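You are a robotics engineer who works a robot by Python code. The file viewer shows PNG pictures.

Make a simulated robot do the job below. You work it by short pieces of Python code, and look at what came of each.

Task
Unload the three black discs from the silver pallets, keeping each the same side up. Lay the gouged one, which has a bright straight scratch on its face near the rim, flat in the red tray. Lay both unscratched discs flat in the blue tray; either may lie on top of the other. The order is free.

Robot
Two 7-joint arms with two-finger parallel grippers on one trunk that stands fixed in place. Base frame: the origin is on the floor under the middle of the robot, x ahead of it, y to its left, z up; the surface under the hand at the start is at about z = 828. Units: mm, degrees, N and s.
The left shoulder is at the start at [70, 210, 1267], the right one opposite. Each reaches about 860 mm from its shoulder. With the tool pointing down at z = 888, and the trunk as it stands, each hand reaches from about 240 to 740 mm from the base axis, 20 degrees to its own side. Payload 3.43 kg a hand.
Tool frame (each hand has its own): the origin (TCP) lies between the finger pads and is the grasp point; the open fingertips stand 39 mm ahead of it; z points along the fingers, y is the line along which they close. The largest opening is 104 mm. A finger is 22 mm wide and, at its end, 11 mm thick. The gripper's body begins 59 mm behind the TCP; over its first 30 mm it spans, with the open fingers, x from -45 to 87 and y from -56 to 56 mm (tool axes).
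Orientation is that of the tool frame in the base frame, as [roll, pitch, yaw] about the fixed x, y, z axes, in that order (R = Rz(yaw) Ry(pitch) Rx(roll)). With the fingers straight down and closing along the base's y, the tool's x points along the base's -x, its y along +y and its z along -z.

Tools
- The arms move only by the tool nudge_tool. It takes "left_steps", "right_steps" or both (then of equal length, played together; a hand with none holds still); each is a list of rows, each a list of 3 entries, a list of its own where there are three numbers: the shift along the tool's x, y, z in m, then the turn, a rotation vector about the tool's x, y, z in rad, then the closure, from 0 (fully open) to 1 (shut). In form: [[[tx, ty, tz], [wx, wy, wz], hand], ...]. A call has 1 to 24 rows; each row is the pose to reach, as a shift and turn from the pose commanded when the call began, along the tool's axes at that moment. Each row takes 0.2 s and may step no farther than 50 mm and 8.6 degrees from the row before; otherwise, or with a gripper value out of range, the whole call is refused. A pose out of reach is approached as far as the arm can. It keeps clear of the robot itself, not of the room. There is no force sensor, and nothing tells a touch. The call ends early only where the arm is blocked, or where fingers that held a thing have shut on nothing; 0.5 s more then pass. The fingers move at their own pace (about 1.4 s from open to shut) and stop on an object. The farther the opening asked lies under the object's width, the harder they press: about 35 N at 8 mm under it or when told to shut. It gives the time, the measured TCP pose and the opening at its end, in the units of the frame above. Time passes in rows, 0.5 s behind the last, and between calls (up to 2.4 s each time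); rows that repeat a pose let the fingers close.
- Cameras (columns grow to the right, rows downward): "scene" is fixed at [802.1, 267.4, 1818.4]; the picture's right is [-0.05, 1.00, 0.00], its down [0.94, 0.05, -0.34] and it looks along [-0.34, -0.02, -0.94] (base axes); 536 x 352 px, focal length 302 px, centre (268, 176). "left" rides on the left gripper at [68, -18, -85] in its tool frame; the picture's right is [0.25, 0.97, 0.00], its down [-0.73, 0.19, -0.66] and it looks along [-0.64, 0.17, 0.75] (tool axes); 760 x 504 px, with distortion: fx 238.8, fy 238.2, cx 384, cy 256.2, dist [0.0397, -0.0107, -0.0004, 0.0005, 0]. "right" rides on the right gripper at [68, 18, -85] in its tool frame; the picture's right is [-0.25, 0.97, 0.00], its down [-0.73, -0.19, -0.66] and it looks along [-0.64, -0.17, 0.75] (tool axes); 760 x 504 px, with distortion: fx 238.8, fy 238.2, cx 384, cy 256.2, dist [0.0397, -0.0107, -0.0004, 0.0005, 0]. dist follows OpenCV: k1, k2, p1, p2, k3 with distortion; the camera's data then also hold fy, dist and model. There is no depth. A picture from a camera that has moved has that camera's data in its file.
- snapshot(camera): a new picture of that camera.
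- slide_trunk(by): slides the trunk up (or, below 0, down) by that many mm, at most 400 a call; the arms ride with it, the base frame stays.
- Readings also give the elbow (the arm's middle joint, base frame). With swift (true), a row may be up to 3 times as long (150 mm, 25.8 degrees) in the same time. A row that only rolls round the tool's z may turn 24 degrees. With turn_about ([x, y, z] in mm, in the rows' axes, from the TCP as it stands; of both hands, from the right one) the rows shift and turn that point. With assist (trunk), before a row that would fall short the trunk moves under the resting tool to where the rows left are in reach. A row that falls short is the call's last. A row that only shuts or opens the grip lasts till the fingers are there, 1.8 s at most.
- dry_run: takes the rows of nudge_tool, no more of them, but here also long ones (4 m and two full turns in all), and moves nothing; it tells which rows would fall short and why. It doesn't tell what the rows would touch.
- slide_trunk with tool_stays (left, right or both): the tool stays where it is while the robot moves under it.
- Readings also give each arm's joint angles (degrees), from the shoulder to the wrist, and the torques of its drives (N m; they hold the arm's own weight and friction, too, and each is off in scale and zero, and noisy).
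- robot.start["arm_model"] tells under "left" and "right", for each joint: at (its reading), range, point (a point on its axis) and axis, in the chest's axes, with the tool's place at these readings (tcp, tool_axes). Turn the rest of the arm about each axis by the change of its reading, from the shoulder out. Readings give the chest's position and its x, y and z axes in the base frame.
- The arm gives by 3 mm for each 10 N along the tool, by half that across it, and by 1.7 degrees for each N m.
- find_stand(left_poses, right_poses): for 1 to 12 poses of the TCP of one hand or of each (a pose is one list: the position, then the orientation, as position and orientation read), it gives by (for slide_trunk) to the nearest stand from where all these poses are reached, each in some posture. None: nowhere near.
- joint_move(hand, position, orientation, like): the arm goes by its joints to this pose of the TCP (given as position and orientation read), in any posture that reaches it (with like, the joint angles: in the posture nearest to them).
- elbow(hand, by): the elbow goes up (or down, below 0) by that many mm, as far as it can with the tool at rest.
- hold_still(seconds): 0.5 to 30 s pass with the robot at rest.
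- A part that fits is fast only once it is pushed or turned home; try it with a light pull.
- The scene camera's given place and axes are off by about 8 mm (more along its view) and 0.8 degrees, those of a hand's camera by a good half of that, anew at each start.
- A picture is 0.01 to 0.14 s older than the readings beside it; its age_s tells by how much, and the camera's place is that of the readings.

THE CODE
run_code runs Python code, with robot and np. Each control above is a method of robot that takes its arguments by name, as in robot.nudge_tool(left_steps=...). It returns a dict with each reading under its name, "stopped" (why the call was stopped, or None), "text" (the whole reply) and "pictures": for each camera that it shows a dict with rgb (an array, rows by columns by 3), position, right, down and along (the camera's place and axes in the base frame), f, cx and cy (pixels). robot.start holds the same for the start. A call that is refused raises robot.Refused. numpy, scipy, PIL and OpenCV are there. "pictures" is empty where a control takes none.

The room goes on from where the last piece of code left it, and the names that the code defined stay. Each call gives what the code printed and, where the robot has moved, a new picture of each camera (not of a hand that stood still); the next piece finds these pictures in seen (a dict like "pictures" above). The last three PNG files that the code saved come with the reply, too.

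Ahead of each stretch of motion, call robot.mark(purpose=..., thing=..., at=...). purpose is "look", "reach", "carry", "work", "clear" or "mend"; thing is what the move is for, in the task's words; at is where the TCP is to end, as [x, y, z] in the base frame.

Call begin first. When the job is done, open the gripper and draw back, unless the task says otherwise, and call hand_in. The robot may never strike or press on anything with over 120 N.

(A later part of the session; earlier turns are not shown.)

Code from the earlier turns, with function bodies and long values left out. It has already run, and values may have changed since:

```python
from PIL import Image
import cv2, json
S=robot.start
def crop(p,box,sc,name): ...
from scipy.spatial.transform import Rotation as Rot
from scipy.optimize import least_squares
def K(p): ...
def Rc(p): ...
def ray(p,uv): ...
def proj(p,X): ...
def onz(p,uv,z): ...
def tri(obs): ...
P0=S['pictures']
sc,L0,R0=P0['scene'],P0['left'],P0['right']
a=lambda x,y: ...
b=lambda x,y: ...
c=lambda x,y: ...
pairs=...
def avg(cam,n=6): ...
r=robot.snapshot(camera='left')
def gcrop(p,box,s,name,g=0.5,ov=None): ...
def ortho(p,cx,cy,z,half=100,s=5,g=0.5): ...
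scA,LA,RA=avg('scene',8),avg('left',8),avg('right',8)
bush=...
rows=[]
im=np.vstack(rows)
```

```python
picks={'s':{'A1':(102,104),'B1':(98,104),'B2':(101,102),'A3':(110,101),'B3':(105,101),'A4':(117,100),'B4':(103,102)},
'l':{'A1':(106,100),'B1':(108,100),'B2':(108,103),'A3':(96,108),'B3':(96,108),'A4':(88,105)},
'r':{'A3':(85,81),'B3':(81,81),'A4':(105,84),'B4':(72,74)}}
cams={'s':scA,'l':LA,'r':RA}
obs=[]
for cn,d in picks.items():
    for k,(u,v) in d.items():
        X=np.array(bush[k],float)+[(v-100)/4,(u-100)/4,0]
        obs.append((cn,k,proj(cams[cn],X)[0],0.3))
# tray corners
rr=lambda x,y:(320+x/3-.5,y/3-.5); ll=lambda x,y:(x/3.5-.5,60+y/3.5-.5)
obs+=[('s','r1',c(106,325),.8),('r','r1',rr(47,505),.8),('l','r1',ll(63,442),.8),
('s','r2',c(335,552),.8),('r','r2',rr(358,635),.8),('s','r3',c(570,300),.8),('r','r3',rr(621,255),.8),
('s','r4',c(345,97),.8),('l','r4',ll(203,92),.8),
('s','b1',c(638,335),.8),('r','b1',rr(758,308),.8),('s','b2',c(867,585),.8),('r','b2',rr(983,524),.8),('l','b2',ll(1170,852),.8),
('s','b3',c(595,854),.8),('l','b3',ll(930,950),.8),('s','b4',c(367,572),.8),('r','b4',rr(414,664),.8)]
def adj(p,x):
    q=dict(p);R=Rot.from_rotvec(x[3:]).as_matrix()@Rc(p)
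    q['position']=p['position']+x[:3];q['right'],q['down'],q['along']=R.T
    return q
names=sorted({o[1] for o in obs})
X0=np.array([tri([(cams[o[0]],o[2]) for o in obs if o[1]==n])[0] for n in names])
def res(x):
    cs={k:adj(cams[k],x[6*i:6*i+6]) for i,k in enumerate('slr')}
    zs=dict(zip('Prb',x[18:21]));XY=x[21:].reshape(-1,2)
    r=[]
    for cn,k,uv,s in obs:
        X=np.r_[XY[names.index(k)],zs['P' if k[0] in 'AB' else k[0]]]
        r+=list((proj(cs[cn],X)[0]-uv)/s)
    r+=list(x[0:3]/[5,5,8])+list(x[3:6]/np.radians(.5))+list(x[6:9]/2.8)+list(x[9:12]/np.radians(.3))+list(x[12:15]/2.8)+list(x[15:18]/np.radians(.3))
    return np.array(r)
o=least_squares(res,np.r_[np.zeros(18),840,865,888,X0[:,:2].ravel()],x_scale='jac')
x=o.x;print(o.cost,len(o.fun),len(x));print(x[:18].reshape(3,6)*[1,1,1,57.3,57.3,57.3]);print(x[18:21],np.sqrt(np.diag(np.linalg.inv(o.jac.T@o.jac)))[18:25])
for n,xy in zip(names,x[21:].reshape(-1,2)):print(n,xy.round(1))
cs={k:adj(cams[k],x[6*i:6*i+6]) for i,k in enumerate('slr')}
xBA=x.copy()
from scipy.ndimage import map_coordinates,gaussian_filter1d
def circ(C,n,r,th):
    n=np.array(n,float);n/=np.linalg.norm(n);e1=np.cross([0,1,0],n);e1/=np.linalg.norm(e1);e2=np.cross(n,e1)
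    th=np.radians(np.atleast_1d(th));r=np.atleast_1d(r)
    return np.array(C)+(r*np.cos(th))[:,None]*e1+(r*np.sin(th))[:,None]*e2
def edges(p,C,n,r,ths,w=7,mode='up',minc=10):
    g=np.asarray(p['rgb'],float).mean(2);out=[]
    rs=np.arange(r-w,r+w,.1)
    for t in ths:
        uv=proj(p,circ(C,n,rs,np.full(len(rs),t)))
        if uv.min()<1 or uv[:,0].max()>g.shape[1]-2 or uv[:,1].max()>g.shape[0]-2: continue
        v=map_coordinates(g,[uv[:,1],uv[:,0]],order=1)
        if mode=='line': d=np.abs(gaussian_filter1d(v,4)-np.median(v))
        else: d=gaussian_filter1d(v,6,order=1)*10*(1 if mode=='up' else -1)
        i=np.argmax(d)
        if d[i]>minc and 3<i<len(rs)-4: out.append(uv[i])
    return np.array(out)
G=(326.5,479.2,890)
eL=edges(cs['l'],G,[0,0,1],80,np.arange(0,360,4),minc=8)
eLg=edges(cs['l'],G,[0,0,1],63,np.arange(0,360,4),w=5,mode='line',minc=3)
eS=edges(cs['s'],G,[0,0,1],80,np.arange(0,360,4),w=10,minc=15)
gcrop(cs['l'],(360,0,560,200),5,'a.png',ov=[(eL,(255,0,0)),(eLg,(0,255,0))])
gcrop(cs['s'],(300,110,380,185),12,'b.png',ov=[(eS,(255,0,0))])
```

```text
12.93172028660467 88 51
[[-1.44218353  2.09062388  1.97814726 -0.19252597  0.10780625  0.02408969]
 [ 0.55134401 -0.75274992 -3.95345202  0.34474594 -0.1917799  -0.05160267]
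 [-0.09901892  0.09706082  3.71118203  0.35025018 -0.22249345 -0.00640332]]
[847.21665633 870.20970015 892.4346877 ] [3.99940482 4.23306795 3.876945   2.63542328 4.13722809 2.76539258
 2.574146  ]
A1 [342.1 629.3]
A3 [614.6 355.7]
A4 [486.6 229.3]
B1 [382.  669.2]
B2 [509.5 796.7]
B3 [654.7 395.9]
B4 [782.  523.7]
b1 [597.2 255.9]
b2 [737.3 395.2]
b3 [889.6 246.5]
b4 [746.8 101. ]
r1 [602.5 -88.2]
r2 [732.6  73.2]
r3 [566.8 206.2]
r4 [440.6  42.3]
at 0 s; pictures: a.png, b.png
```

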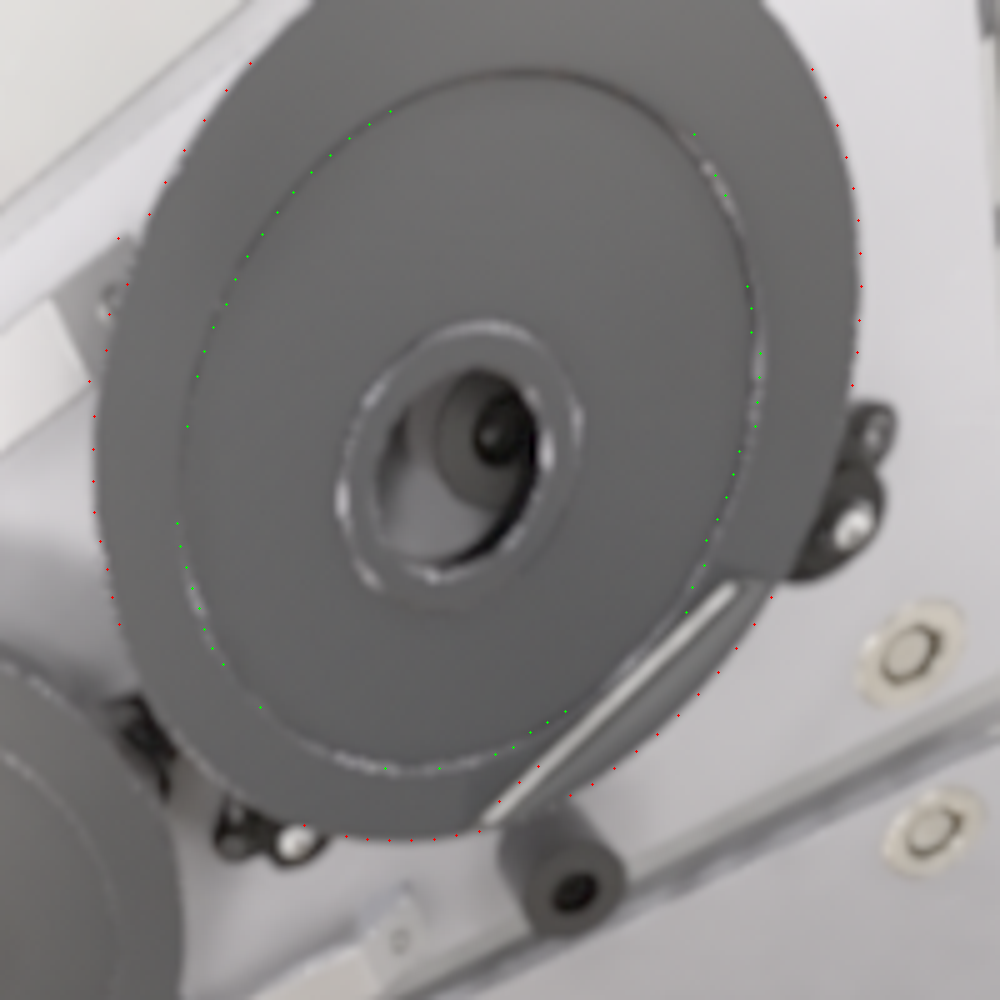

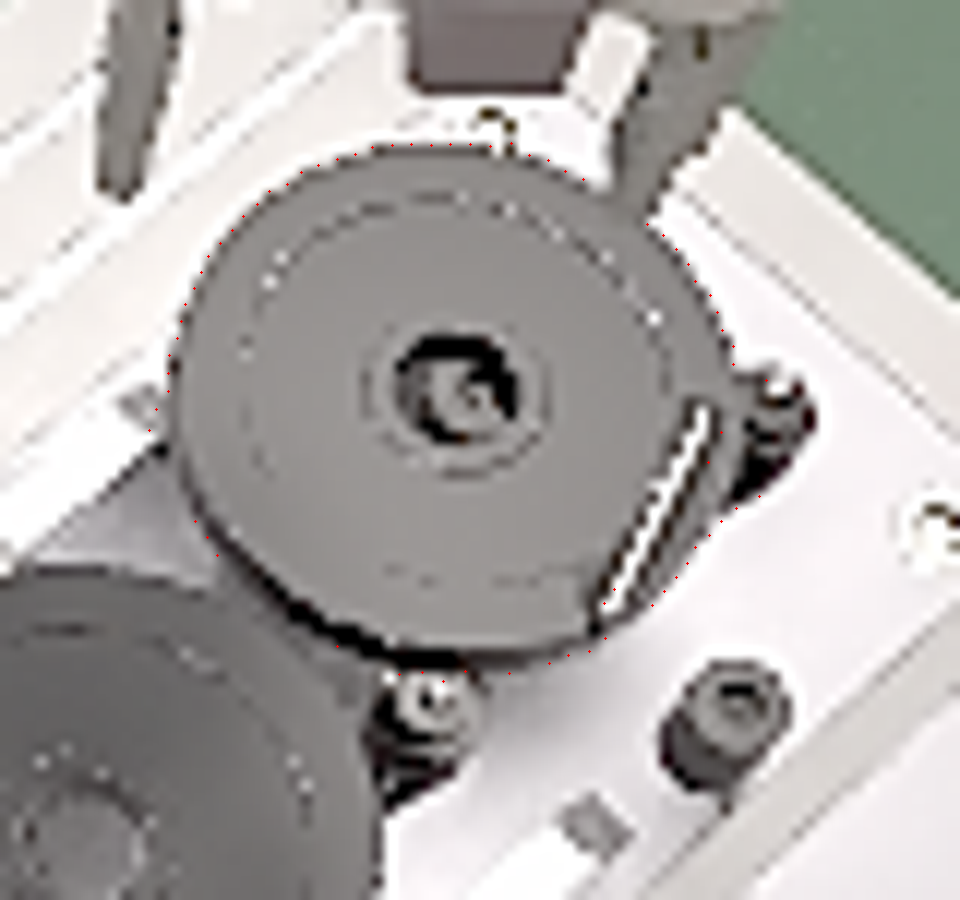

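```python
def planeres(p,uv,C,n,r):
    n=np.array(n,float);n/=np.linalg.norm(n)
    d=np.atleast_2d(ray(p,uv));t=((C-p['position'])@n)/(d@n)
    return np.linalg.norm(p['position']+d*t[:,None]-C,axis=1)-r
fl=lambda pts:np.array([(360+x/5-.5,y/5-.5) for x,y in pts])
fs=lambda pts:np.array([(300+x/12-.5,110+y/12-.5) for x,y in pts])
gL=fl([(530,70),(450,82),(600,83),(660,115),(712,170),(745,245),(760,360),(750,430),(720,520),(688,600),(630,665),(550,722),(470,762),(385,769),(340,758),(260,707),(200,608),(180,520),(187,426),(205,351),(247,256),(311,172),(370,124)])
hL=fl([(490,325),(580,420),(372,398),(342,495),(372,580),(440,338),(545,350),(470,608)])
gS=fs([(425,197),(505,208),(557,233),(609,257),(654,317),(667,385),(378,209),(281,258),(269,281),(245,353),(246,403),(262,464),(393,571),(428,582),(510,582),(565,570)])
hS=fs([(460,475),(550,395),(365,390),(470,318),(415,463)])
def resG(x):
    C=x[:3];n=[x[3],x[4],1]
    return np.r_[planeres(cs['l'],gL,C,n,x[5]),planeres(cs['s'],gS,C,n,x[5])/2,planeres(cs['l'],hL,C,n,x[6]),planeres(cs['s'],hS,C,n,x[6])/2,planeres(cs['l'],eL,C,n,x[7])]
o=least_squares(resG,[326,479,892,0,0,62,25,80],loss='soft_l1',f_scale=.5);print(o.x.round(3),np.abs(o.fun).mean(),np.degrees(np.hypot(*o.x[3:5])))
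xG=o.x
for k,(u,v) in pairs.items(): print(k,tri([(cs['s'],a(*u)),(cs['l'],b(*v))]))
for k,(u,v) in {'pin1':((778,381),(853,527)),'pin2':((440,692),(295,845)),'postG':((477,400),(497,432)),'post':((738,707),(573,893))}.items():
    print(k,tri([(cs['s'],fs([u])[0]),(cs['l'],fl([v])[0])]))
Image.fromarray(ortho(cs['s'],520,500,847,half=330,s=2,g=.8)).save('a.png')
gcrop(cs['r'],(590,0,760,190),6,'b.png',g=.4)
gcrop(cs['l'],(400,190,580,300),7,'c.png',g=.4)
```

```text
[ 3.30275e+02  4.76603e+02  9.01051e+02  1.60000e-02 -9.00000e-03
  6.04200e+01  2.51270e+01  7.92300e+01] 0.6341119590605591 1.0369737321120303
bushA1 (array([341.7, 628. , 847.9]), array([0.6, 0.6]))
bushB1 (array([382.1, 668.7, 846.3]), array([0.7, 0.7]))
bushB2 (array([509. , 796.3, 847.2]), array([0.2, 0.2]))
bushA3 (array([614.1, 355.3, 847.1]), array([0.3, 0.3]))
bushB3 (array([654.1, 395.7, 846.4]), array([0.4, 0.4]))
gouged (array([327.4, 476.5, 898.2]), array([0.6, 0.6]))
d2 (array([469.4, 373.7, 895. ]), array([0.9, 0.9]))
d3 (array([667.7, 525. , 898. ]), array([0.1, 0.1]))
scr1 (array([334.1, 545.2, 903.8]), array([0.1, 0.1]))
scr2 (array([396. , 516. , 901.9]), array([0.2, 0.2]))
post (array([413.9, 557.1, 879.3]), array([0.4, 0.4]))
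pin1 (array([318.4, 569.9, 892.2]), array([0.2, 0.2]))
pin2 (array([417.9, 472.4, 890.1]), array([0.3, 0.3]))
postG (array([322.2, 487.3, 878.9]), array([0., 0.]))
post (array([414.5, 556.7, 881.4]), array([0.2, 0.2]))
at 0 s; pictures: a.png, b.png, c.png
```

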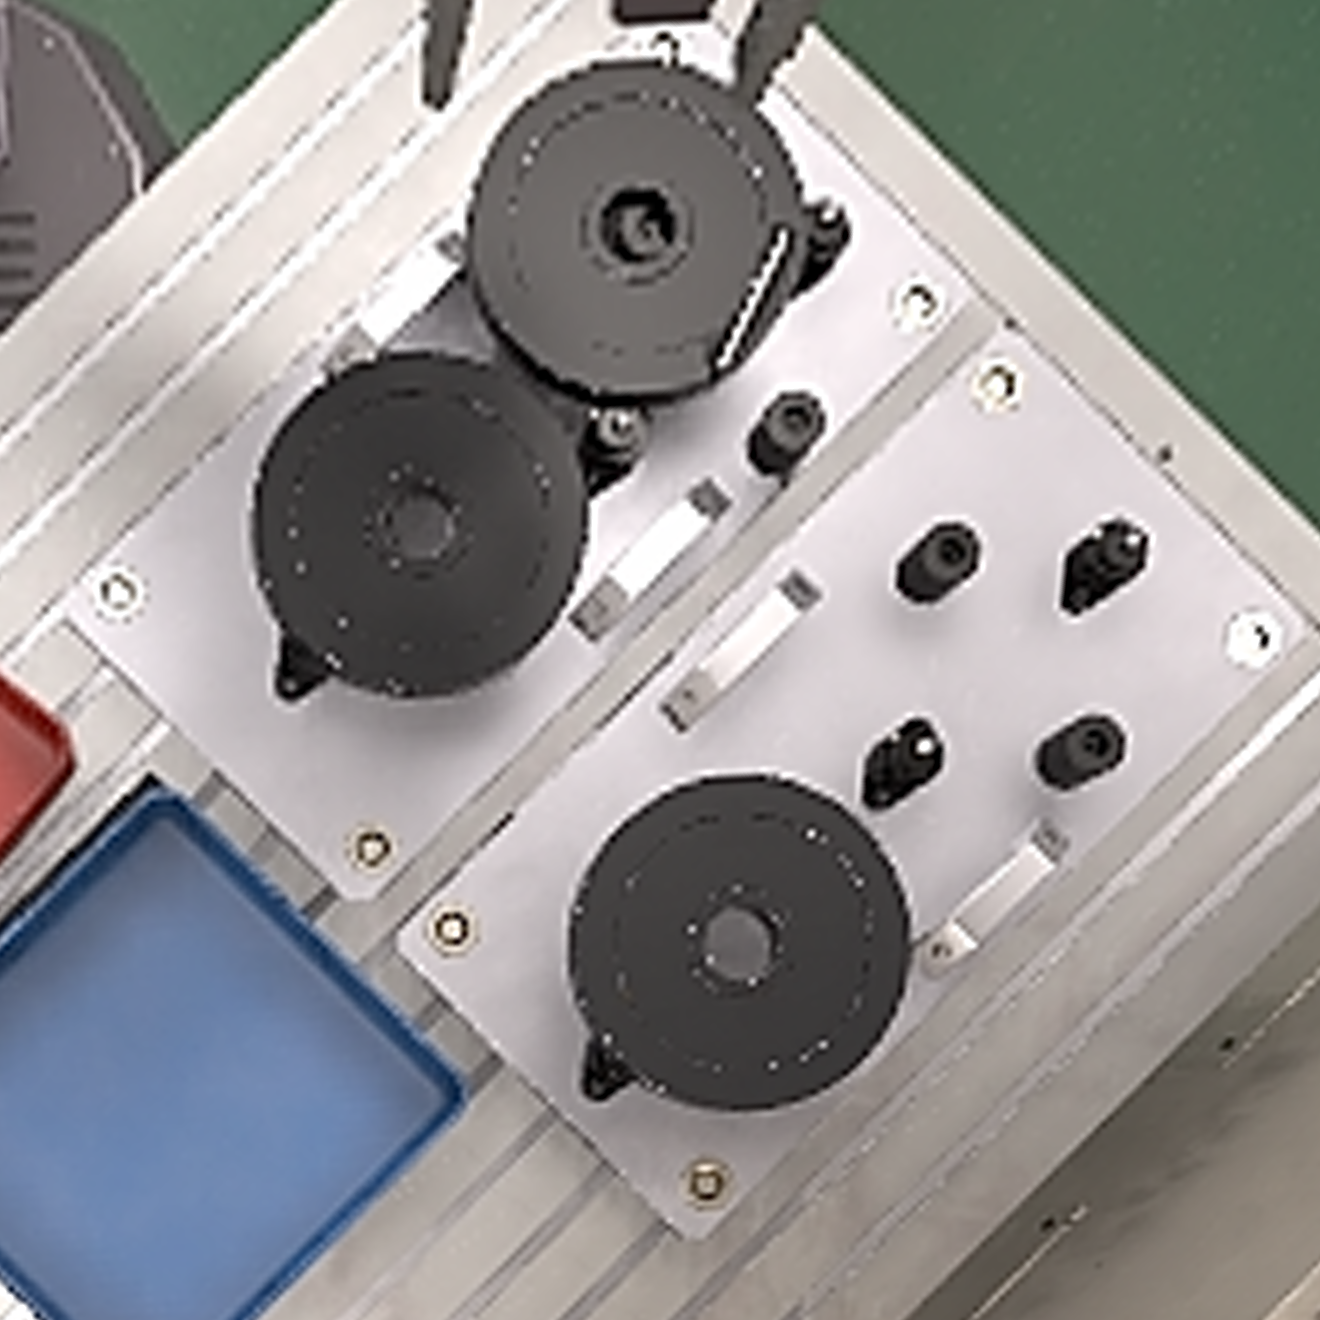

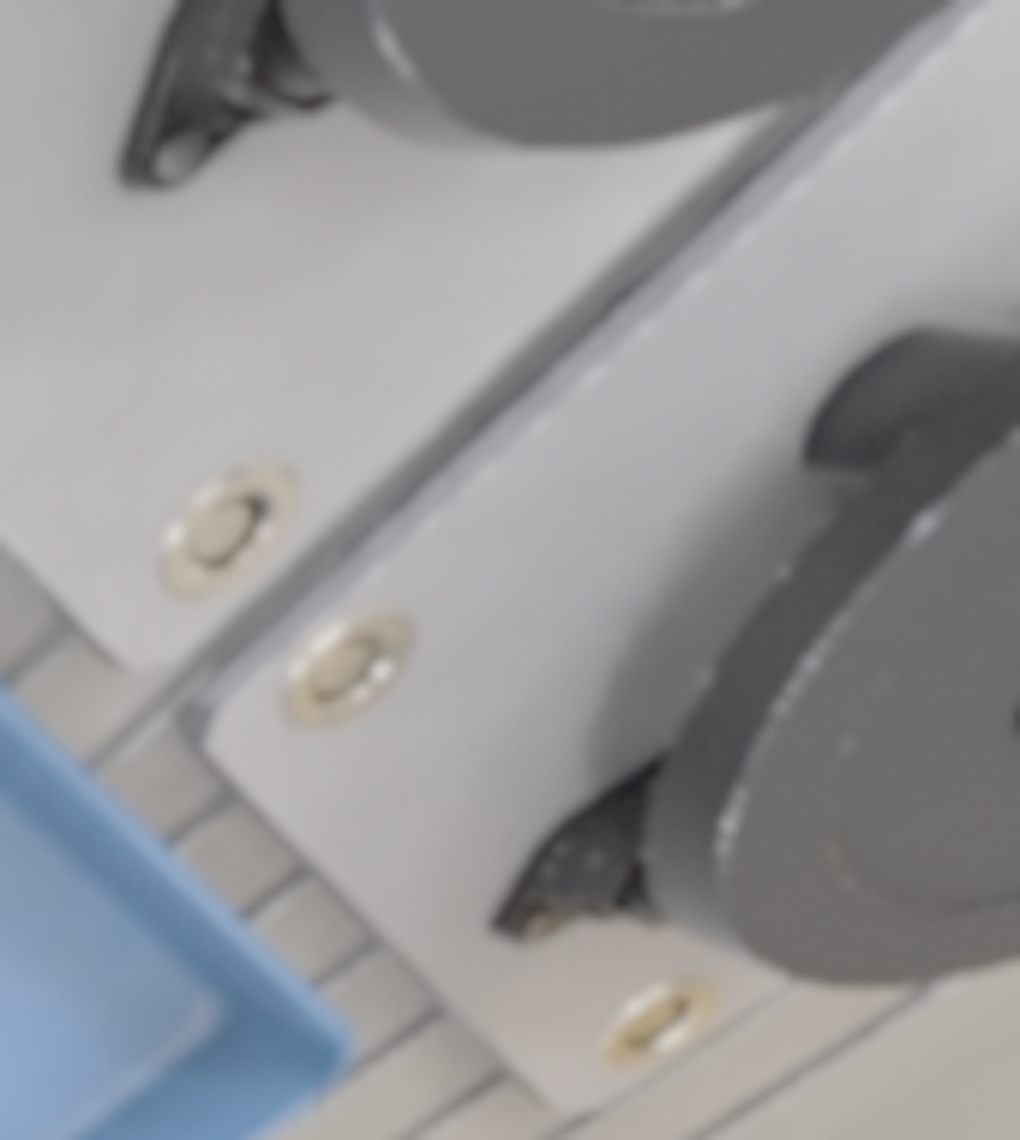

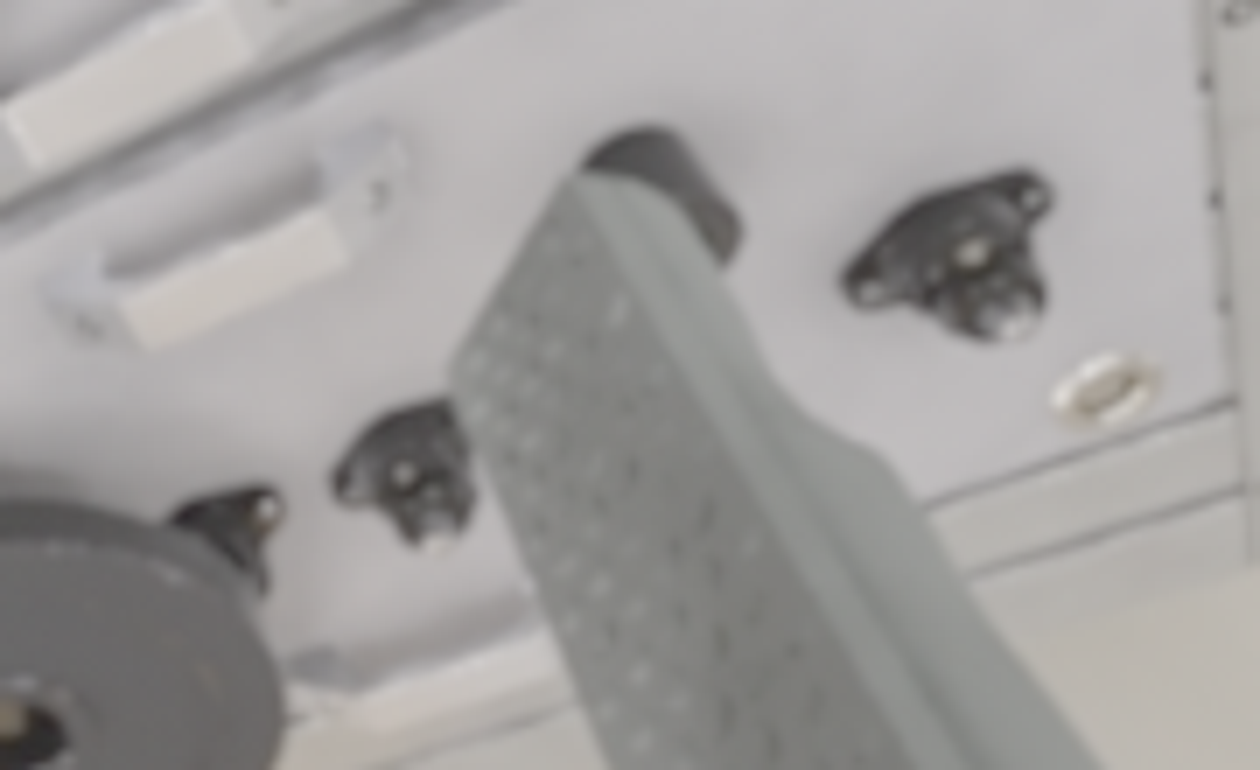

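```python
def pose(r,h='left'):
    return np.array(r[h+'_position'],float),Rot.from_euler('xyz',r[h+'_orientation'],degrees=True).as_matrix()
def toolcam(p,r,h='left'):
    t,R=pose(r,h);q=dict(p);q['position']=R.T@(p['position']-t)
    for k in('right','down','along'):q[k]=R.T@p[k]
    return q
TL=toolcam(LA,S);print({k:TL[k] for k in('position','right','down','along')})
def planeview(p,O,eu,ev,w,h,s,g=.6):
    U,V=np.meshgrid(np.arange(w*s)/s,np.arange(h*s)/s)
    X=np.array(O,float)+U[...,None]*np.array(eu,float)+V[...,None]*np.array(ev,float)
    uv=proj(p,X.reshape(-1,3)).reshape(*U.shape,2).astype(np.float32)
    im=(255*(np.clip(np.asarray(p['rgb'],float),0,255)/255)**g).astype(np.uint8)
    return cv2.remap(im,uv[...,0],uv[...,1],cv2.INTER_CUBIC)
ims=[]
for y in(-52,52):
    im=planeview(TL,(-30,y,-50),(1,0,0),(0,0,1),60,110,8)
    for xx in(-11,0,11):cv2.line(im,((xx+30)*8,0),((xx+30)*8,879),(255,0,0),1)
    for zz in(0,20,39):cv2.line(im,(0,(zz+50)*8),(479,(zz+50)*8),(255,255,0),1)
    ims.append(im)
Image.fromarray(np.hstack(ims)).save('a.png')
gcrop(LA,(200,140,560,330),3.5,'b.png',g=.7)
# handle tops
print(tri([(cs['s'],a(296,262)),(cs['l'],b(253,315))]),tri([(cs['s'],a(310,279)),(cs['l'],b(280,365))]))
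print(tri([(cs['s'],a(476,442)),(cs['l'],b(492,716))]),tri([(cs['s'],a(491,458)),(cs['l'],b(508,750))]))
def ori(yaw): return [180,0,180+yaw]
print(robot.find_stand(left_poses=[[330,430,920]+ori(0),[539,53,872]+ori(-84),[423,374,920]+ori(-90),[696,250,890]+ori(-90),[696,250,980]+ori(-90),[626,503,920]+ori(-62),[626,503,980]+ori(-62)]))
```

```text
{'position': array([ 66.50014177, -17.84984159, -85.83737123]), 'right': array([2.52495320e-01, 9.67601635e-01, 9.26015592e-05]), 'down': array([-0.72830778,  0.19005138, -0.65827898]), 'along': array([-0.63703262,  0.16611412,  0.75279215])}
(array([362.2, 347.8, 876. ]), array([0.6, 0.6])) (array([373.9, 357.9, 874.7]), array([0.4, 0.4]))
(array([484.7, 468.7, 872.7]), array([0.6, 0.6])) (array([496.8, 478.5, 878. ]), array([0.8, 0.8]))
{'stopped': None, 'text': 'by: None', 'by': None, 'pictures': {}}
at 0 s; pictures: scene, a.png, b.png
```

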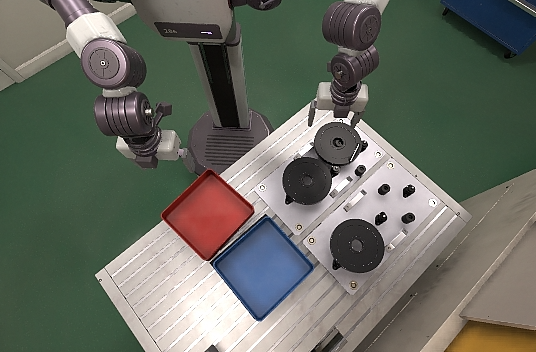

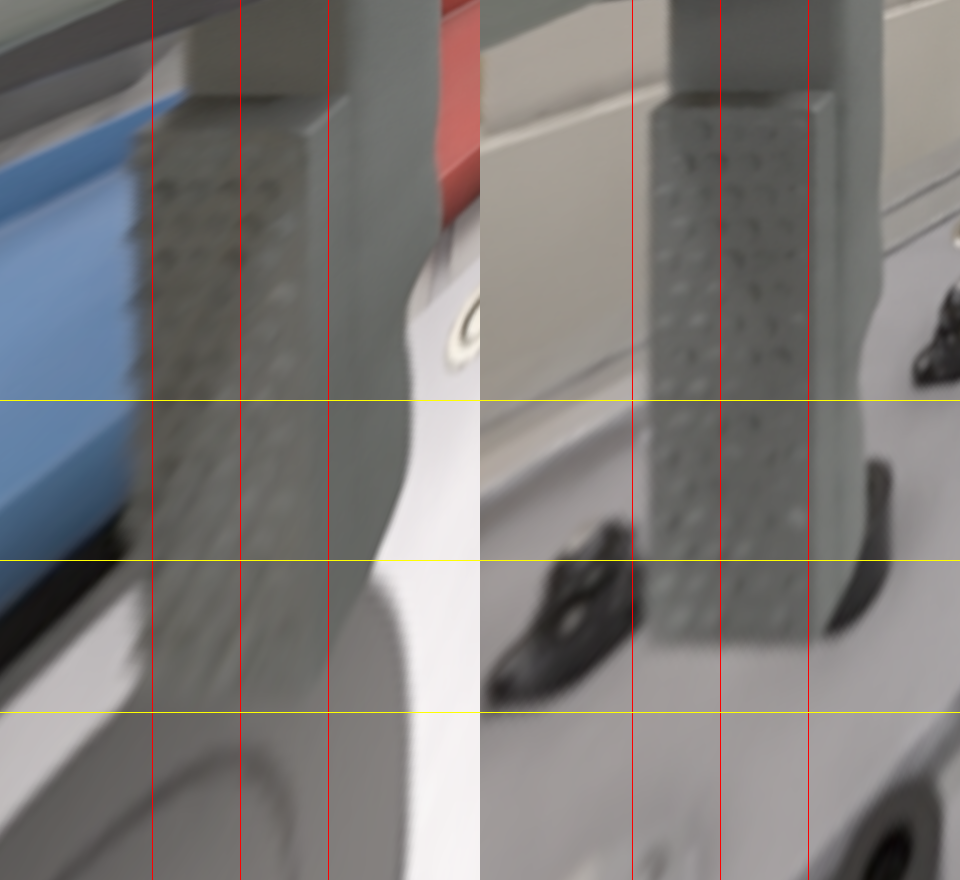

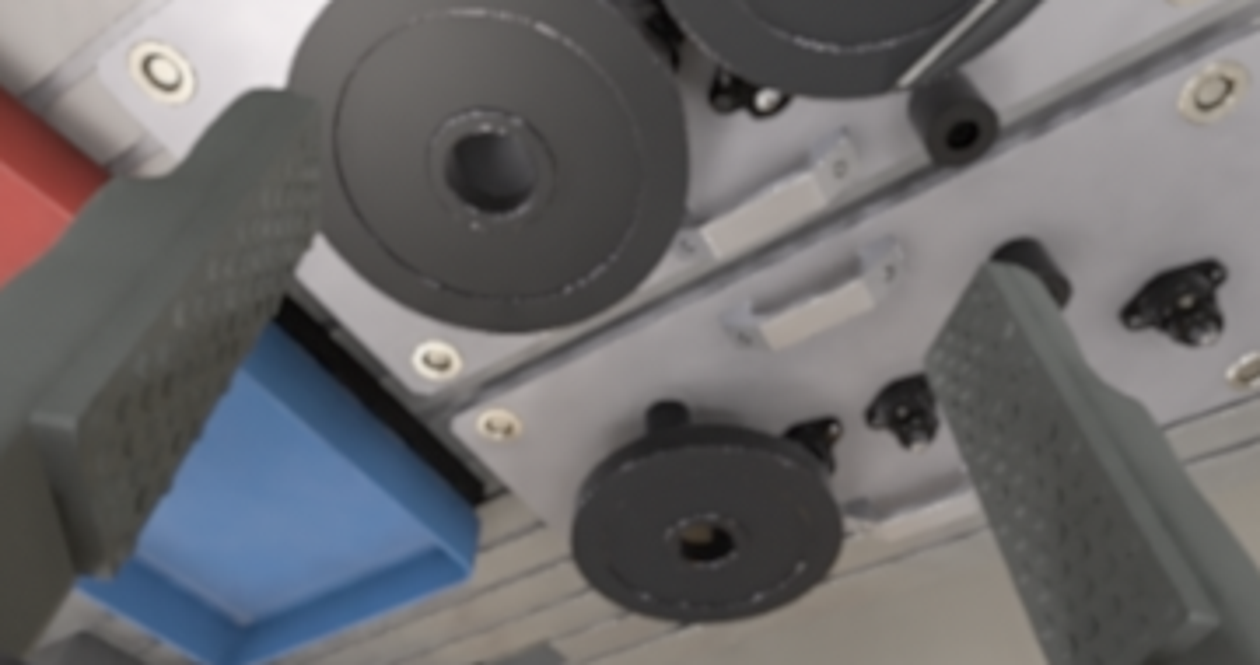

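```python
AM=S['arm_model']
def fk(h,q,chest=None,full=False):
    m=AM[h];R=np.eye(3);t=np.zeros(3);pts=[]
    for i in range(7):
        ax=np.array(m['axis'][i]);ax/=np.linalg.norm(ax);p=np.array(m['point'][i])
        pts.append(R@p+t)
        Ri=Rot.from_rotvec(ax*np.radians(q[i]-m['at'][i])).as_matrix()
        t=t+R@(p-Ri@p);R=R@Ri
    cp=np.array(S['chest position'] if chest is None else chest);CA=np.array(S['chest axes']).T
    out=(cp+CA@(R@np.array(m['tcp'])+t),CA@R@np.array(m['tool_axes']).T)
    return out+([cp+CA@p for p in pts],) if full else out
def Ry_(yaw): return Rot.from_euler('xyz',ori(yaw),degrees=True).as_matrix()
def ik(h,P,R,q0,dz=0):
    lo,hi=np.array(AM[h]['range']).T;ch=np.array(S['chest position'])+[0,0,dz]
    def f(q):
        p,r=fk(h,q,ch);return np.r_[p-P,300*Rot.from_matrix(r@R.T).as_rotvec(),.003*(q-q0)]
    o=least_squares(f,np.clip(q0,lo+.1,hi-.1),bounds=(lo,hi));return o.x,np.linalg.norm(o.fun[:6])
for P,y in [([330,430,920],0),([539,53,872],-84),([586,11,872],0),([423,374,920],-90),([696,250,890],-90),([696,250,970],-90),([743,203,890],0),([626,503,920],-62),([626,503,970],-62)]:
    print(P,y,robot.find_stand(left_poses=[P+ori(y)])['by'])
    for dz in(0,-80,-160):
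        q,e=ik('left',np.array(P),Ry_(y),np.array(S['left_joint angles']),dz);print('   ',dz,q.round(),round(e,1))
```

```text
[330, 430, 920] 0 0.0
    0 [-47. 115.   9. 121. -47.  -5. 132.] 0.0
    -80 [-26. 114.   5. 126. -59.   5. 134.] 0.0
    -160 [-11. 119.   3. 128. -65.  17. 135.] 0.0
[539, 53, 872] -84 0.0
    0 [-66. 147.  42. 115. -35.   2.  82.] 178.0
    -80 [-66. 147.  52. 113. -46.   7.  84.] 139.7
    -160 [-66. 147.  65. 111. -58.  12.  85.] 114.6
[586, 11, 872] 0 0.0
    0 [-66. 147.  44. 112. -34.   4. 165.] 220.1
    -80 [-66. 147.  53. 110. -43.   7. 166.] 184.1
    -160 [-66. 147.  64. 108. -54.  12. 167.] 160.3
[423, 374, 920] -90 0.0
    0 [-59. 137.  13. 111. -33.   4.  55.] 0.0
    -80 [-45. 136.  14. 116. -42.  12.  56.] 0.0
    -160 [-32. 137.  14. 117. -48.  22.  55.] 0.0
[696, 250, 890] -90 None
    0 [-66. 147.  31.  87. -32.  16.  57.] 152.9
    -80 [-66. 147.  40.  82. -44.  20.  53.] 117.5
    -160 [-66. 147.  53.  76. -59.  22.  46.] 98.1
[696, 250, 970] -90 None
    0 [-66. 147.  40.  82. -44.  20.  53.] 117.5
    -80 [-66. 147.  53.  76. -59.  22.  46.] 98.1
    -160 [-66. 147.  67.  70. -75.  20.  38.] 95.3
[743, 203, 890] 0 None
    0 [-66. 147.  35.  87. -32.  15. 148.] 198.0
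    -80 [-66. 147.  43.  83. -42.  18. 145.] 164.9
    -160 [-66. 147.  54.  78. -54.  20. 139.] 145.7
[626, 503, 920] -62 None
    0 [-66. 147.   1.  69. -14.  35.  78.] 71.6
    -80 [-66. 147.   8.  58. -27.  46.  69.] 34.7
    -160 [-66. 147.  23.  45. -56.  50.  45.] 27.5
[626, 503, 970] -62 None
    0 [-66. 147.   5.  63. -21.  42.  74.] 45.9
    -80 [-66. 147.  16.  50. -44.  50.  56.] 26.0
    -160 [-62. 147.  26.  44. -66.  49.  38.] 36.4
at 0 s; pictures: scene
```

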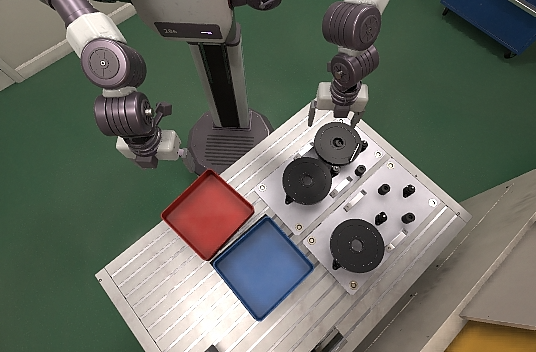

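```python
rng=np.random.default_rng(0)
lo,hi=np.array(AM['left']['range']).T
def gik(P,R,dz,n=10,h='left'):
    sols=[ik(h,np.array(P,float),R,rng.uniform(lo,hi),dz) for i in range(n)]
    sols.sort(key=lambda s:s[1]);return sols
import time;t0=time.time()
for P,y in [([696,250,890],-90),([626,503,920],-62)]:
    for dz in(0,-80,-160,-240):
        s=gik(P,Ry_(y),dz,8)
        print(P,dz,[(q.round().astype(int).tolist(),round(e,1)) for q,e in s[:4]])
print(time.time()-t0)
for d in(600,610,615,620,625,630):
    P=[70+d*.885,209+d*.466,920]
    print(d,robot.find_stand(left_poses=[P+ori(-62)])['by'],robot.find_stand(left_poses=[[70+d,250,890]+ori(-90)])['by'])
```

```text
[696, 250, 890] 0 [([70, 1, 5, 9, 21, -78, -113], np.float64(0.0)), ([84, 4, -147, 21, -51, 47, 39], np.float64(19.5)), ([84, 4, -147, 21, -51, 47, 39], np.float64(19.5)), ([-66, 147, 31, 87, -32, 16, 57], np.float64(152.9))]
[696, 250, 890] -80 [([64, 2, -4, 36, 24, -102, -113], np.float64(0.0)), ([81, -1, 7, 2, 45, -80, -134], np.float64(0.0)), ([81, -1, 7, 2, 45, -80, -134], np.float64(0.0)), ([93, 3, 147, 25, 58, 51, 137], np.float64(12.8))]
[696, 250, 890] -160 [([68, 4, -1, 45, 5, -113, -98], np.float64(0.0)), ([81, 8, 10, 15, -55, -100, -45], np.float64(0.0)), ([102, 3, 147, 29, 64, 55, 140], np.float64(14.2)), ([102, 3, 147, 29, 64, 55, 140], np.float64(14.2))]
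[696, 250, 890] -240 [([85, 2, -18, 23, 49, -115, -136], np.float64(0.0)), ([111, 2, 147, 33, 69, 58, 143], np.float64(24.1)), ([110, 5, -147, 32, -72, 56, 27], np.float64(26.1)), ([110, 5, -147, 32, -72, 56, 27], np.float64(26.1))]
[626, 503, 920] 0 [([75, 24, 13, 2, 29, -76, -116], np.float64(0.0)), ([86, 28, -147, 19, -54, 51, 41], np.float64(16.3)), ([86, 28, -147, 19, -54, 51, 41], np.float64(16.3)), ([88, 26, 147, 25, 53, 47, 138], np.float64(18.1))]
[626, 503, 920] -80 [([98, 27, 147, 29, 55, 54, 137], np.float64(11.0)), ([98, 27, 147, 29, 55, 54, 137], np.float64(11.0)), ([96, 28, -147, 23, -65, 50, 33], np.float64(16.1)), ([96, 28, -147, 23, -65, 50, 33], np.float64(16.1))]
[626, 503, 920] -160 [([69, 26, 7, 44, 6, -115, -95], np.float64(0.0)), ([69, 26, 13, 44, -7, -115, -84], np.float64(0.0)), ([105, 29, -147, 26, -75, 49, 27], np.float64(24.0)), ([105, 29, -147, 26, -75, 49, 27], np.float64(24.0))]
[626, 503, 920] -240 [([118, 25, 147, 38, 54, 68, 134], np.float64(20.2)), ([118, 25, 147, 38, 54, 68, 134], np.float64(20.2)), ([118, 25, 147, 38, 54, 68, 134], np.float64(20.2)), ([118, 25, 147, 38, 54, 68, 134], np.float64(20.2))]
3.6121811866760254
600 -100.0 -100.0
610 -100.0 -100.0
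615 -100.0 -100.0
620 -100.0 -200.0
625 None None
630 None None
at 0 s; pictures: scene
```

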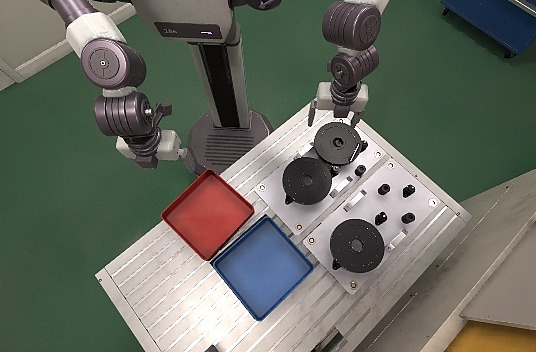

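```python
def rel(P0,R0,P,R,g):
    return [(R0.T@(np.array(P)-P0)/1000).tolist(),Rot.from_matrix(R0.T@R).as_rotvec().tolist(),float(g)]
p0,r0=pose(S)
for P,y in [([330,430,920],0),([539,53,872],-84),([586,11,872],0),([680,250,890],-90),([696,250,890],-90),([696,250,970],-90),([696,250,1020],-90),([626,503,920],-62),([626,503,1000],-62),([626,503,1000],118)]:
    print(P,y,robot.dry_run(left_steps=[rel(p0,r0,P,Ry_(y),0)])['text'])
```

```text
[330, 430, 920] 0 every row is in reach
[539, 53, 872] -84 left hand would fall short: row 1 (row 1: joint 1, 2 at its end (1 is at the shoulder); short by 210.0 mm and 37.0 degrees; another posture of the arm reaches the last pose; with assist the robot looks for a place from which the rows are in reach)
[586, 11, 872] 0 left hand would fall short: row 1 (row 1: joint 1, 2 at its end (1 is at the shoulder); short by 262.0 mm and 0.0 degrees; another posture of the arm reaches the last pose; with assist the robot looks for a place from which the rows are in reach)
[680, 250, 890] -90 left hand would fall short: row 1 (row 1: joint 1, 2 at its end (1 is at the shoulder); short by 168.0 mm and 36.0 degrees; another posture of the arm reaches the last pose; with assist the robot looks for a place from which the rows are in reach)
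[696, 250, 890] -90 left hand would fall short: row 1 (row 1: joint 1, 2 at its end (1 is at the shoulder); short by 180.0 mm and 37.0 degrees; another posture of the arm reaches the last pose; with assist the robot looks for a place from which the rows are in reach)
[696, 250, 970] -90 left hand would fall short: row 1 (row 1: joint 1, 2 at its end (1 is at the shoulder); short by 148.0 mm and 34.0 degrees; another posture of the arm reaches the last pose; with assist the robot looks for a place from which the rows are in reach)
[696, 250, 1020] -90 left hand would fall short: row 1 (row 1: joint 1, 2 at its end (1 is at the shoulder); short by 136.0 mm and 32.0 degrees; another posture of the arm reaches the last pose; with assist the robot looks for a place from which the rows are in reach)
[626, 503, 920] -62 left hand would fall short: row 1 (row 1: joint 1, 2 at its end (1 is at the shoulder); short by 77.0 mm and 14.0 degrees; another posture of the arm reaches the last pose; with assist the robot looks for a place from which the rows are in reach)
[626, 503, 1000] -62 left hand would fall short: row 1 (row 1: joint 1, 2 at its end (1 is at the shoulder); short by 42.0 mm and 9.0 degrees; another posture of the arm reaches the last pose; with assist the robot looks for a place from which the rows are in reach)
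[626, 503, 1000] 118 left hand would fall short: row 1 (row 1: joint 5, 7 at its end (1 is at the shoulder); short by 141.0 mm and 57.0 degrees; another posture of the arm reaches the last pose; with assist the robot looks for a place from which the rows are in reach)
at 0 s; pictures: scene
```

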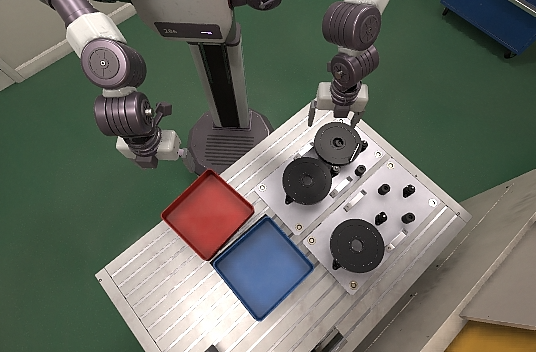

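```python
q0=np.array(S['left_joint angles'])
def ik5(P,R,q0,dz=0,q5=0):
    ch=np.array(S['chest position'])+[0,0,dz]
    def f(q):
        p,r=fk('left',q,ch);return np.r_[p-P,300*Rot.from_matrix(r@R.T).as_rotvec(),.05*(q[4]-q5)]
    o=least_squares(f,np.clip(q0,lo+.1,hi-.1),bounds=(lo,hi));return o.x,np.linalg.norm(o.fun[:6])
for P in ([622,501,1020],):
  for yaw,q7 in((-62,-90),(118,90)):
    for q5 in(0,-15):
        q1,e=ik5(np.array(P),Ry_(yaw),[70,25,5,40,0,-105,q7],0,q5);print(P,yaw,q1.round(),round(e,2))
        for s in np.linspace(0,1,9):
            p,r,pts=fk('left',q0+(q1-q0)*s,full=True)
            d=np.array(P)-p0;u=np.clip((p-p0)@d/(d@d),0,1)
            print('   ',p.round(),'off',round(np.linalg.norm(p-p0-u*d)),'z',r[:,2].round(2),'x',r[:,0].round(2),'elb',pts[3].round())
```

```text
[622, 501, 1020] -62 [  62.   25.   13.   46.    0. -110.  -90.] 0.0
    [ 370.  410. 1136.] off 6 z [ 0.  0. -1.] x [-1.  0. -0.] elb [ 155.  486. 1475.]
    [ 480.  458. 1190.] off 98 z [ 0.53 -0.03 -0.85] x [-0.8   0.29 -0.52] elb [ 113.  528. 1419.]
    [ 543.  543. 1268.] off 214 z [ 0.86  0.1  -0.51] x [-0.49  0.48 -0.73] elb [  93.  555. 1350.]
    [ 553.  652. 1316.] off 313 z [ 0.9   0.37 -0.21] x [-0.4   0.59 -0.7 ] elb [  98.  564. 1276.]
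    [ 535.  749. 1299.] off 368 z [ 0.75  0.65 -0.14] x [-0.58  0.54 -0.61] elb [ 128.  555. 1208.]
    [ 524.  796. 1221.] off 363 z [ 0.53  0.78 -0.33] x [-0.82  0.36 -0.45] elb [ 178.  529. 1156.]
    [ 542.  766. 1118.] off 292 z [ 0.34  0.69 -0.64] x [-0.94  0.31 -0.17] elb [ 241.  488. 1126.]
    [ 583.  659. 1040.] off 164 z [ 0.19  0.38 -0.91] x [-0.84  0.54  0.06] elb [ 306.  432. 1122.]
    [ 622.  501. 1020.] off 0 z [-0.  0. -1.] x [-0.47  0.88  0.  ] elb [ 365.  365. 1144.]
[622, 501, 1020] -62 [  63.   25.   18.   44.  -15. -110.  -78.] 0.0
    [ 370.  410. 1136.] off 6 z [ 0.  0. -1.] x [-1.  0. -0.] elb [ 155.  486. 1475.]
    [ 476.  462. 1192.] off 99 z [ 0.52 -0.02 -0.85] x [-0.82  0.26 -0.51] elb [ 113.  528. 1420.]
    [ 535.  549. 1266.] off 214 z [ 0.84  0.12 -0.53] x [-0.53  0.43 -0.73] elb [  93.  554. 1351.]
    [ 544.  656. 1310.] off 310 z [ 0.89  0.38 -0.26] x [-0.44  0.53 -0.73] elb [  97.  564. 1277.]
    [ 527.  749. 1290.] off 362 z [ 0.75  0.63 -0.21] x [-0.59  0.48 -0.65] elb [ 127.  556. 1210.]
    [ 520.  792. 1212.] off 355 z [ 0.55  0.74 -0.39] x [-0.8   0.34 -0.49] elb [ 177.  530. 1158.]
    [ 542.  760. 1112.] off 285 z [ 0.37  0.64 -0.68] x [-0.93  0.3  -0.22] elb [ 240.  489. 1128.]
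    [ 584.  655. 1037.] off 159 z [ 0.21  0.35 -0.92] x [-0.84  0.54  0.01] elb [ 306.  434. 1125.]
    [ 622.  501. 1020.] off 0 z [ 0. -0. -1.] x [-0.47  0.88 -0.  ] elb [ 365.  367. 1147.]
[622, 501, 1020] 118 [  62.   25.   13.   46.    0. -110.   90.] 0.0
    [ 370.  410. 1136.] off 6 z [ 0.  0. -1.] x [-1.  0. -0.] elb [ 155.  486. 1475.]
    [ 480.  458. 1190.] off 98 z [ 0.53 -0.03 -0.85] x [-0.84 -0.1  -0.53] elb [ 113.  528. 1419.]
    [ 543.  544. 1268.] off 214 z [ 0.86  0.1  -0.51] x [-0.46 -0.28 -0.84] elb [  93.  555. 1350.]
    [ 553.  652. 1316.] off 313 z [ 0.9   0.37 -0.21] x [-0.03 -0.44 -0.9 ] elb [  98.  564. 1276.]
    [ 535.  750. 1299.] off 368 z [ 0.75  0.65 -0.14] x [ 0.32 -0.54 -0.78] elb [ 128.  555. 1208.]
    [ 524.  796. 1221.] off 363 z [ 0.53  0.78 -0.33] x [ 0.53 -0.61 -0.6 ] elb [ 178.  529. 1156.]
    [ 542.  766. 1118.] off 292 z [ 0.34  0.69 -0.64] x [ 0.61 -0.68 -0.41] elb [ 241.  488. 1126.]
    [ 583.  659. 1040.] off 164 z [ 0.19  0.38 -0.91] x [ 0.58 -0.78 -0.21] elb [ 307.  432. 1122.]
    [ 622.  501. 1020.] off 0 z [ 0.  0. -1.] x [ 0.47 -0.88 -0.  ] elb [ 365.  365. 1144.]
[622, 501, 1020] 118 [  63.   25.   18.   44.  -15. -110.  102.] 0.0
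    [ 370.  410. 1136.] off 6 z [ 0.  0. -1.] x [-1.  0. -0.] elb [ 155.  486. 1475.]
    [ 476.  462. 1192.] off 99 z [ 0.52 -0.02 -0.85] x [-0.85 -0.13 -0.51] elb [ 113.  528. 1420.]
    [ 535.  549. 1266.] off 214 z [ 0.84  0.12 -0.53] x [-0.48 -0.33 -0.82] elb [  93.  554. 1351.]
    [ 544.  656. 1310.] off 310 z [ 0.89  0.38 -0.26] x [-0.05 -0.5  -0.86] elb [  97.  564. 1277.]
    [ 527.  750. 1290.] off 362 z [ 0.75  0.63 -0.21] x [ 0.31 -0.61 -0.73] elb [ 127.  556. 1210.]
    [ 520.  792. 1211.] off 355 z [ 0.55  0.74 -0.39] x [ 0.52 -0.66 -0.53] elb [ 177.  530. 1158.]
    [ 542.  760. 1112.] off 285 z [ 0.37  0.64 -0.68] x [ 0.61 -0.71 -0.34] elb [ 240.  489. 1128.]
    [ 584.  655. 1037.] off 159 z [ 0.21  0.35 -0.92] x [ 0.59 -0.79 -0.16] elb [ 306.  434. 1125.]
    [ 622.  501. 1020.] off 0 z [-0. -0. -1.] x [ 0.47 -0.88 -0.  ] elb [ 365.  367. 1147.]
at 0 s; pictures: none, as the robot has not moved
```

```python
gcrop(scA,(380,150,536,352),5,'a.png',g=.8)
gcrop(LA,(400,90,760,470),3,'b.png',g=.7)
print('floor corner',onz(cs['l'],(605,115),0),proj(cs['s'],onz(cs['l'],(605,115),0)))
print('table corners',onz(cs['s'],[(472,217),(95,275),(330,352)],830))
P1=np.array([622,501,1010.]);q1,e=ik5(P1,Ry_(-62),[70,25,5,40,0,-105,-90],0,0)
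def path(qs,n=10):
    out=[]
    for A,B in zip(qs[:-1],qs[1:]): out+=[fk('left',A+(B-A)*s,full=True) for s in np.linspace(0,1,n)]
    return out
def cost(qm):
    ps=np.array([o[0] for o in path([q0,qm,q1],7)])
    d=P1-p0;u=np.clip((ps-p0)@d/(d@d),0,1)
    return np.r_[(ps-p0-u[:,None]*d).ravel(),np.diff(ps,axis=0).ravel()*1.5,1.5*(qm-(q0+q1)/2)]
o=least_squares(cost,(q0+q1)/2,bounds=(lo+8,hi-8));qm=o.x;print(qm.round(),q1.round())
for p,r,pts in path([q0,qm,q1],7):print(p.round(),r[:,2].round(2),r[:,0].round(2),pts[3].round())
```

```text
floor corner [ 301.70191426 1395.92944675    0.        ] [[456.43104098 210.64758607]]
table corners [[ 548.2478887   930.3269438   830.        ]
 [ 795.49721324 -274.6321274   830.        ]
 [ 967.50662513  453.63147083  830.        ]]
[ 14.  26.  25. 127. -73. -83.  24.] [  61.   25.   13.   45.    0. -109.  -90.]
[ 370.  410. 1136.] [ 0.  0. -1.] [-1.  0. -0.] [ 155.  486. 1475.]
[ 414.  430. 1115.] [ 0.32 -0.04 -0.95] [-0.92  0.24 -0.32] [ 122.  538. 1393.]
[ 454.  445. 1104.] [ 0.58 -0.02 -0.81] [-0.74  0.4  -0.54] [ 101.  562. 1296.]
[ 485.  458. 1097.] [ 0.76  0.06 -0.64] [-0.58  0.52 -0.63] [  98.  556. 1195.]
[ 504.  465. 1089.] [ 0.84  0.2  -0.5 ] [-0.51  0.61 -0.61] [ 111.  520. 1100.]
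[ 512.  462. 1073.] [ 0.83  0.36 -0.43] [-0.55  0.65 -0.52] [ 138.  458. 1022.]
[ 510.  441. 1051.] [ 0.75  0.48 -0.46] [-0.66  0.65 -0.39] [174. 374. 969.]
[ 510.  441. 1051.] [ 0.75  0.48 -0.46] [-0.66  0.65 -0.39] [174. 374. 969.]
[ 550.  476. 1047.] [ 0.65  0.51 -0.56] [-0.73  0.62 -0.28] [214. 372. 986.]
[ 582.  504. 1038.] [ 0.54  0.49 -0.68] [-0.77  0.62 -0.16] [ 252.  371. 1007.]
[ 604.  521. 1026.] [ 0.41  0.43 -0.81] [-0.76  0.65 -0.04] [ 286.  369. 1034.]
[ 618.  526. 1015.] [ 0.27  0.32 -0.91] [-0.7   0.72  0.04] [ 317.  367. 1066.]
[ 624.  519. 1009.] [ 0.13  0.17 -0.98] [-0.59  0.8   0.06] [ 343.  366. 1101.]
[ 622.  501. 1010.] [ 0. -0. -1.] [-0.47  0.88 -0.  ] [ 364.  364. 1140.]
at 0 s; pictures: a.png, b.png
```

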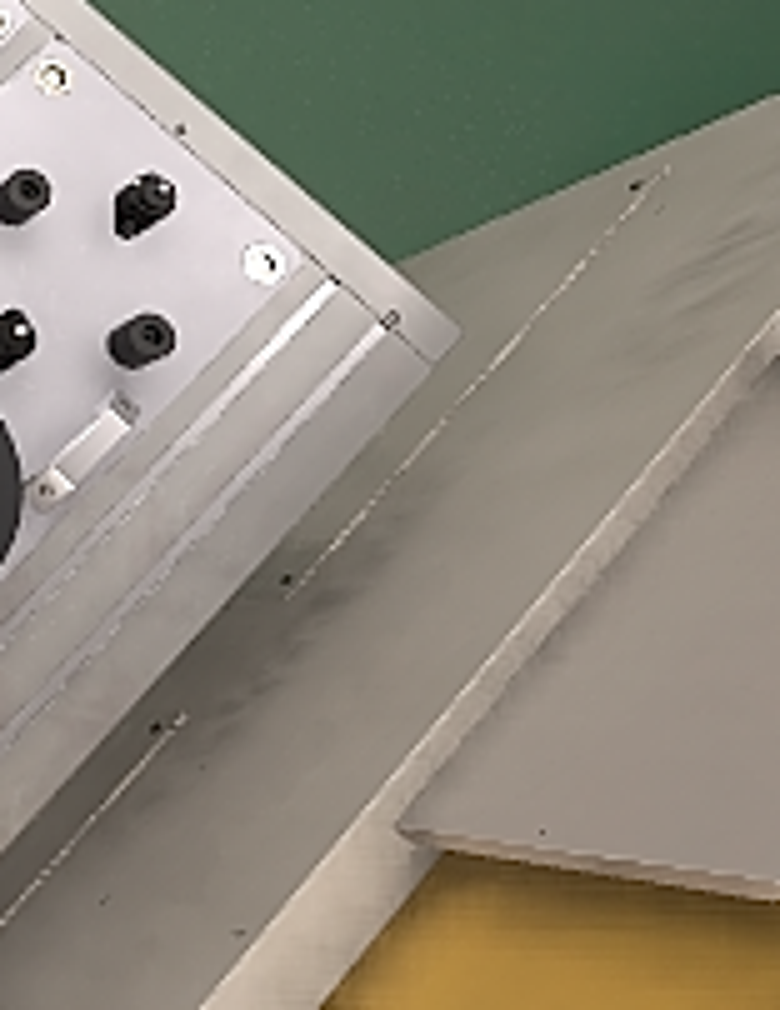

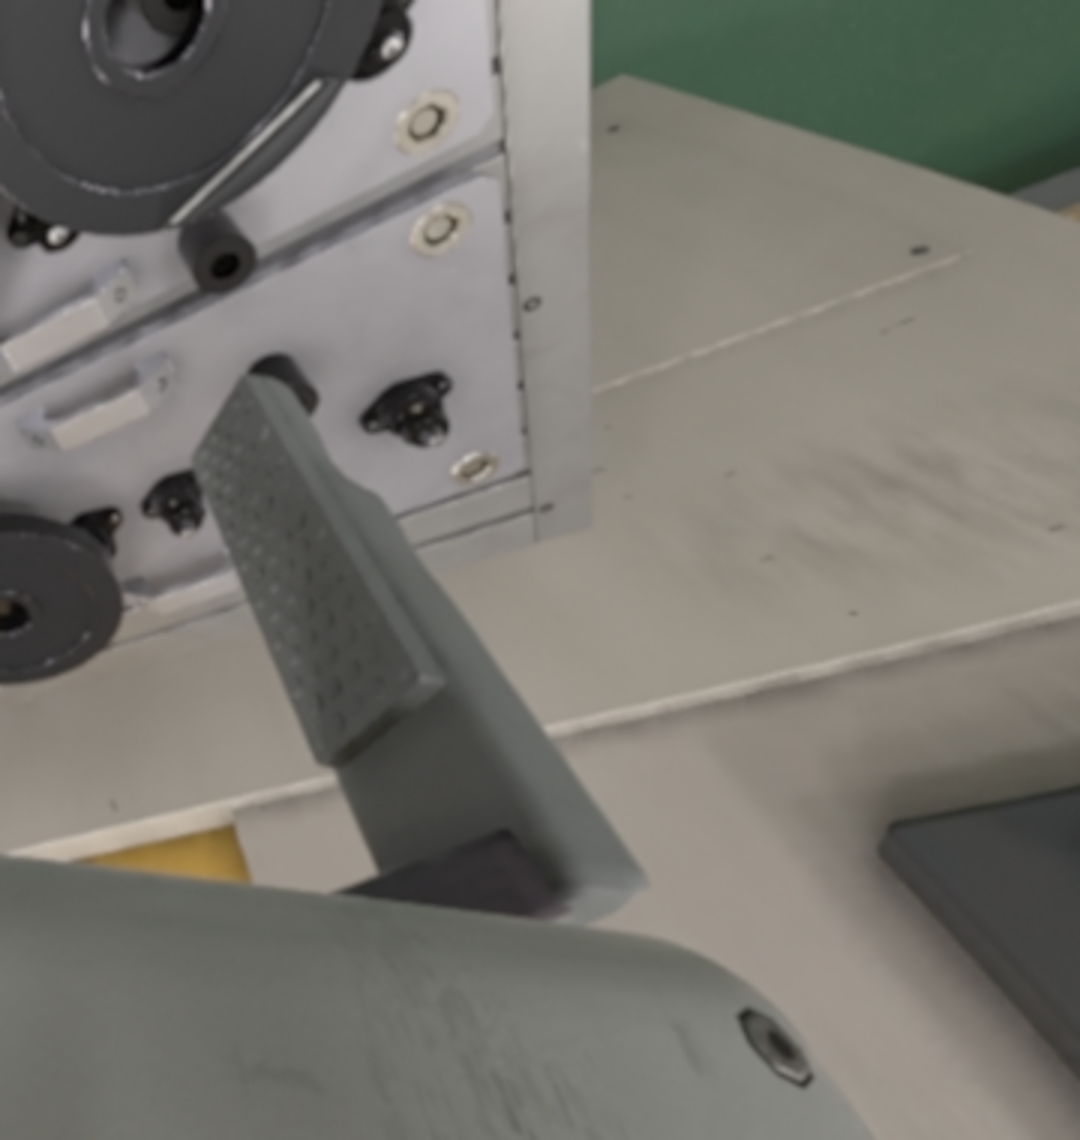

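```python
robot.mark(purpose='reach',thing='far unscratched disc',at=[626,503,920])
try:
    r=robot.joint_move(hand='left',position=[624,502,1010],orientation=ori(-62),like=q1.tolist())
    print(r['text'])
except robot.Refused as e:
    print('refused',e)
```

```text
time: 4.9
left_position: [624.5, 503.9, 1008.9]
left_orientation: [-179.8, -0.3, 118.1]
left_gripper_width: 103.9
left_joint angles: [61.1, 24.9, 13.7, 45.8, -2.4, -109.8, -87.9]
left_joint torques: [21.89, 5.86, 0.01, 7.21, -0.12, 0.01, 0.15]
left_elbow: [363.8, 367.0, 1137.2]
right_position: [542.3, 10.4, 1182.4]
right_orientation: [-179.7, -0.1, -180.0]
right_gripper_width: 104.1
right_joint angles: [138.9, -9.3, -144.2, 82.0, -30.2, 55.0, -172.2]
right_joint torques: [19.89, 6.72, 3.13, -6.27, -0.04, -0.09, 0.06]
right_elbow: [319.9, -133.0, 1514.5]
trunk travel left (down, up): [-762.0, 178.0]
chest position: [5.2, 2.7, 1267.0]
chest axes: [[1.0, 0.0, -0.0046], [0.0, 1.0, -0.002], [0.0046, 0.002, 1.0]]
at 5 s; pictures: scene, left
```

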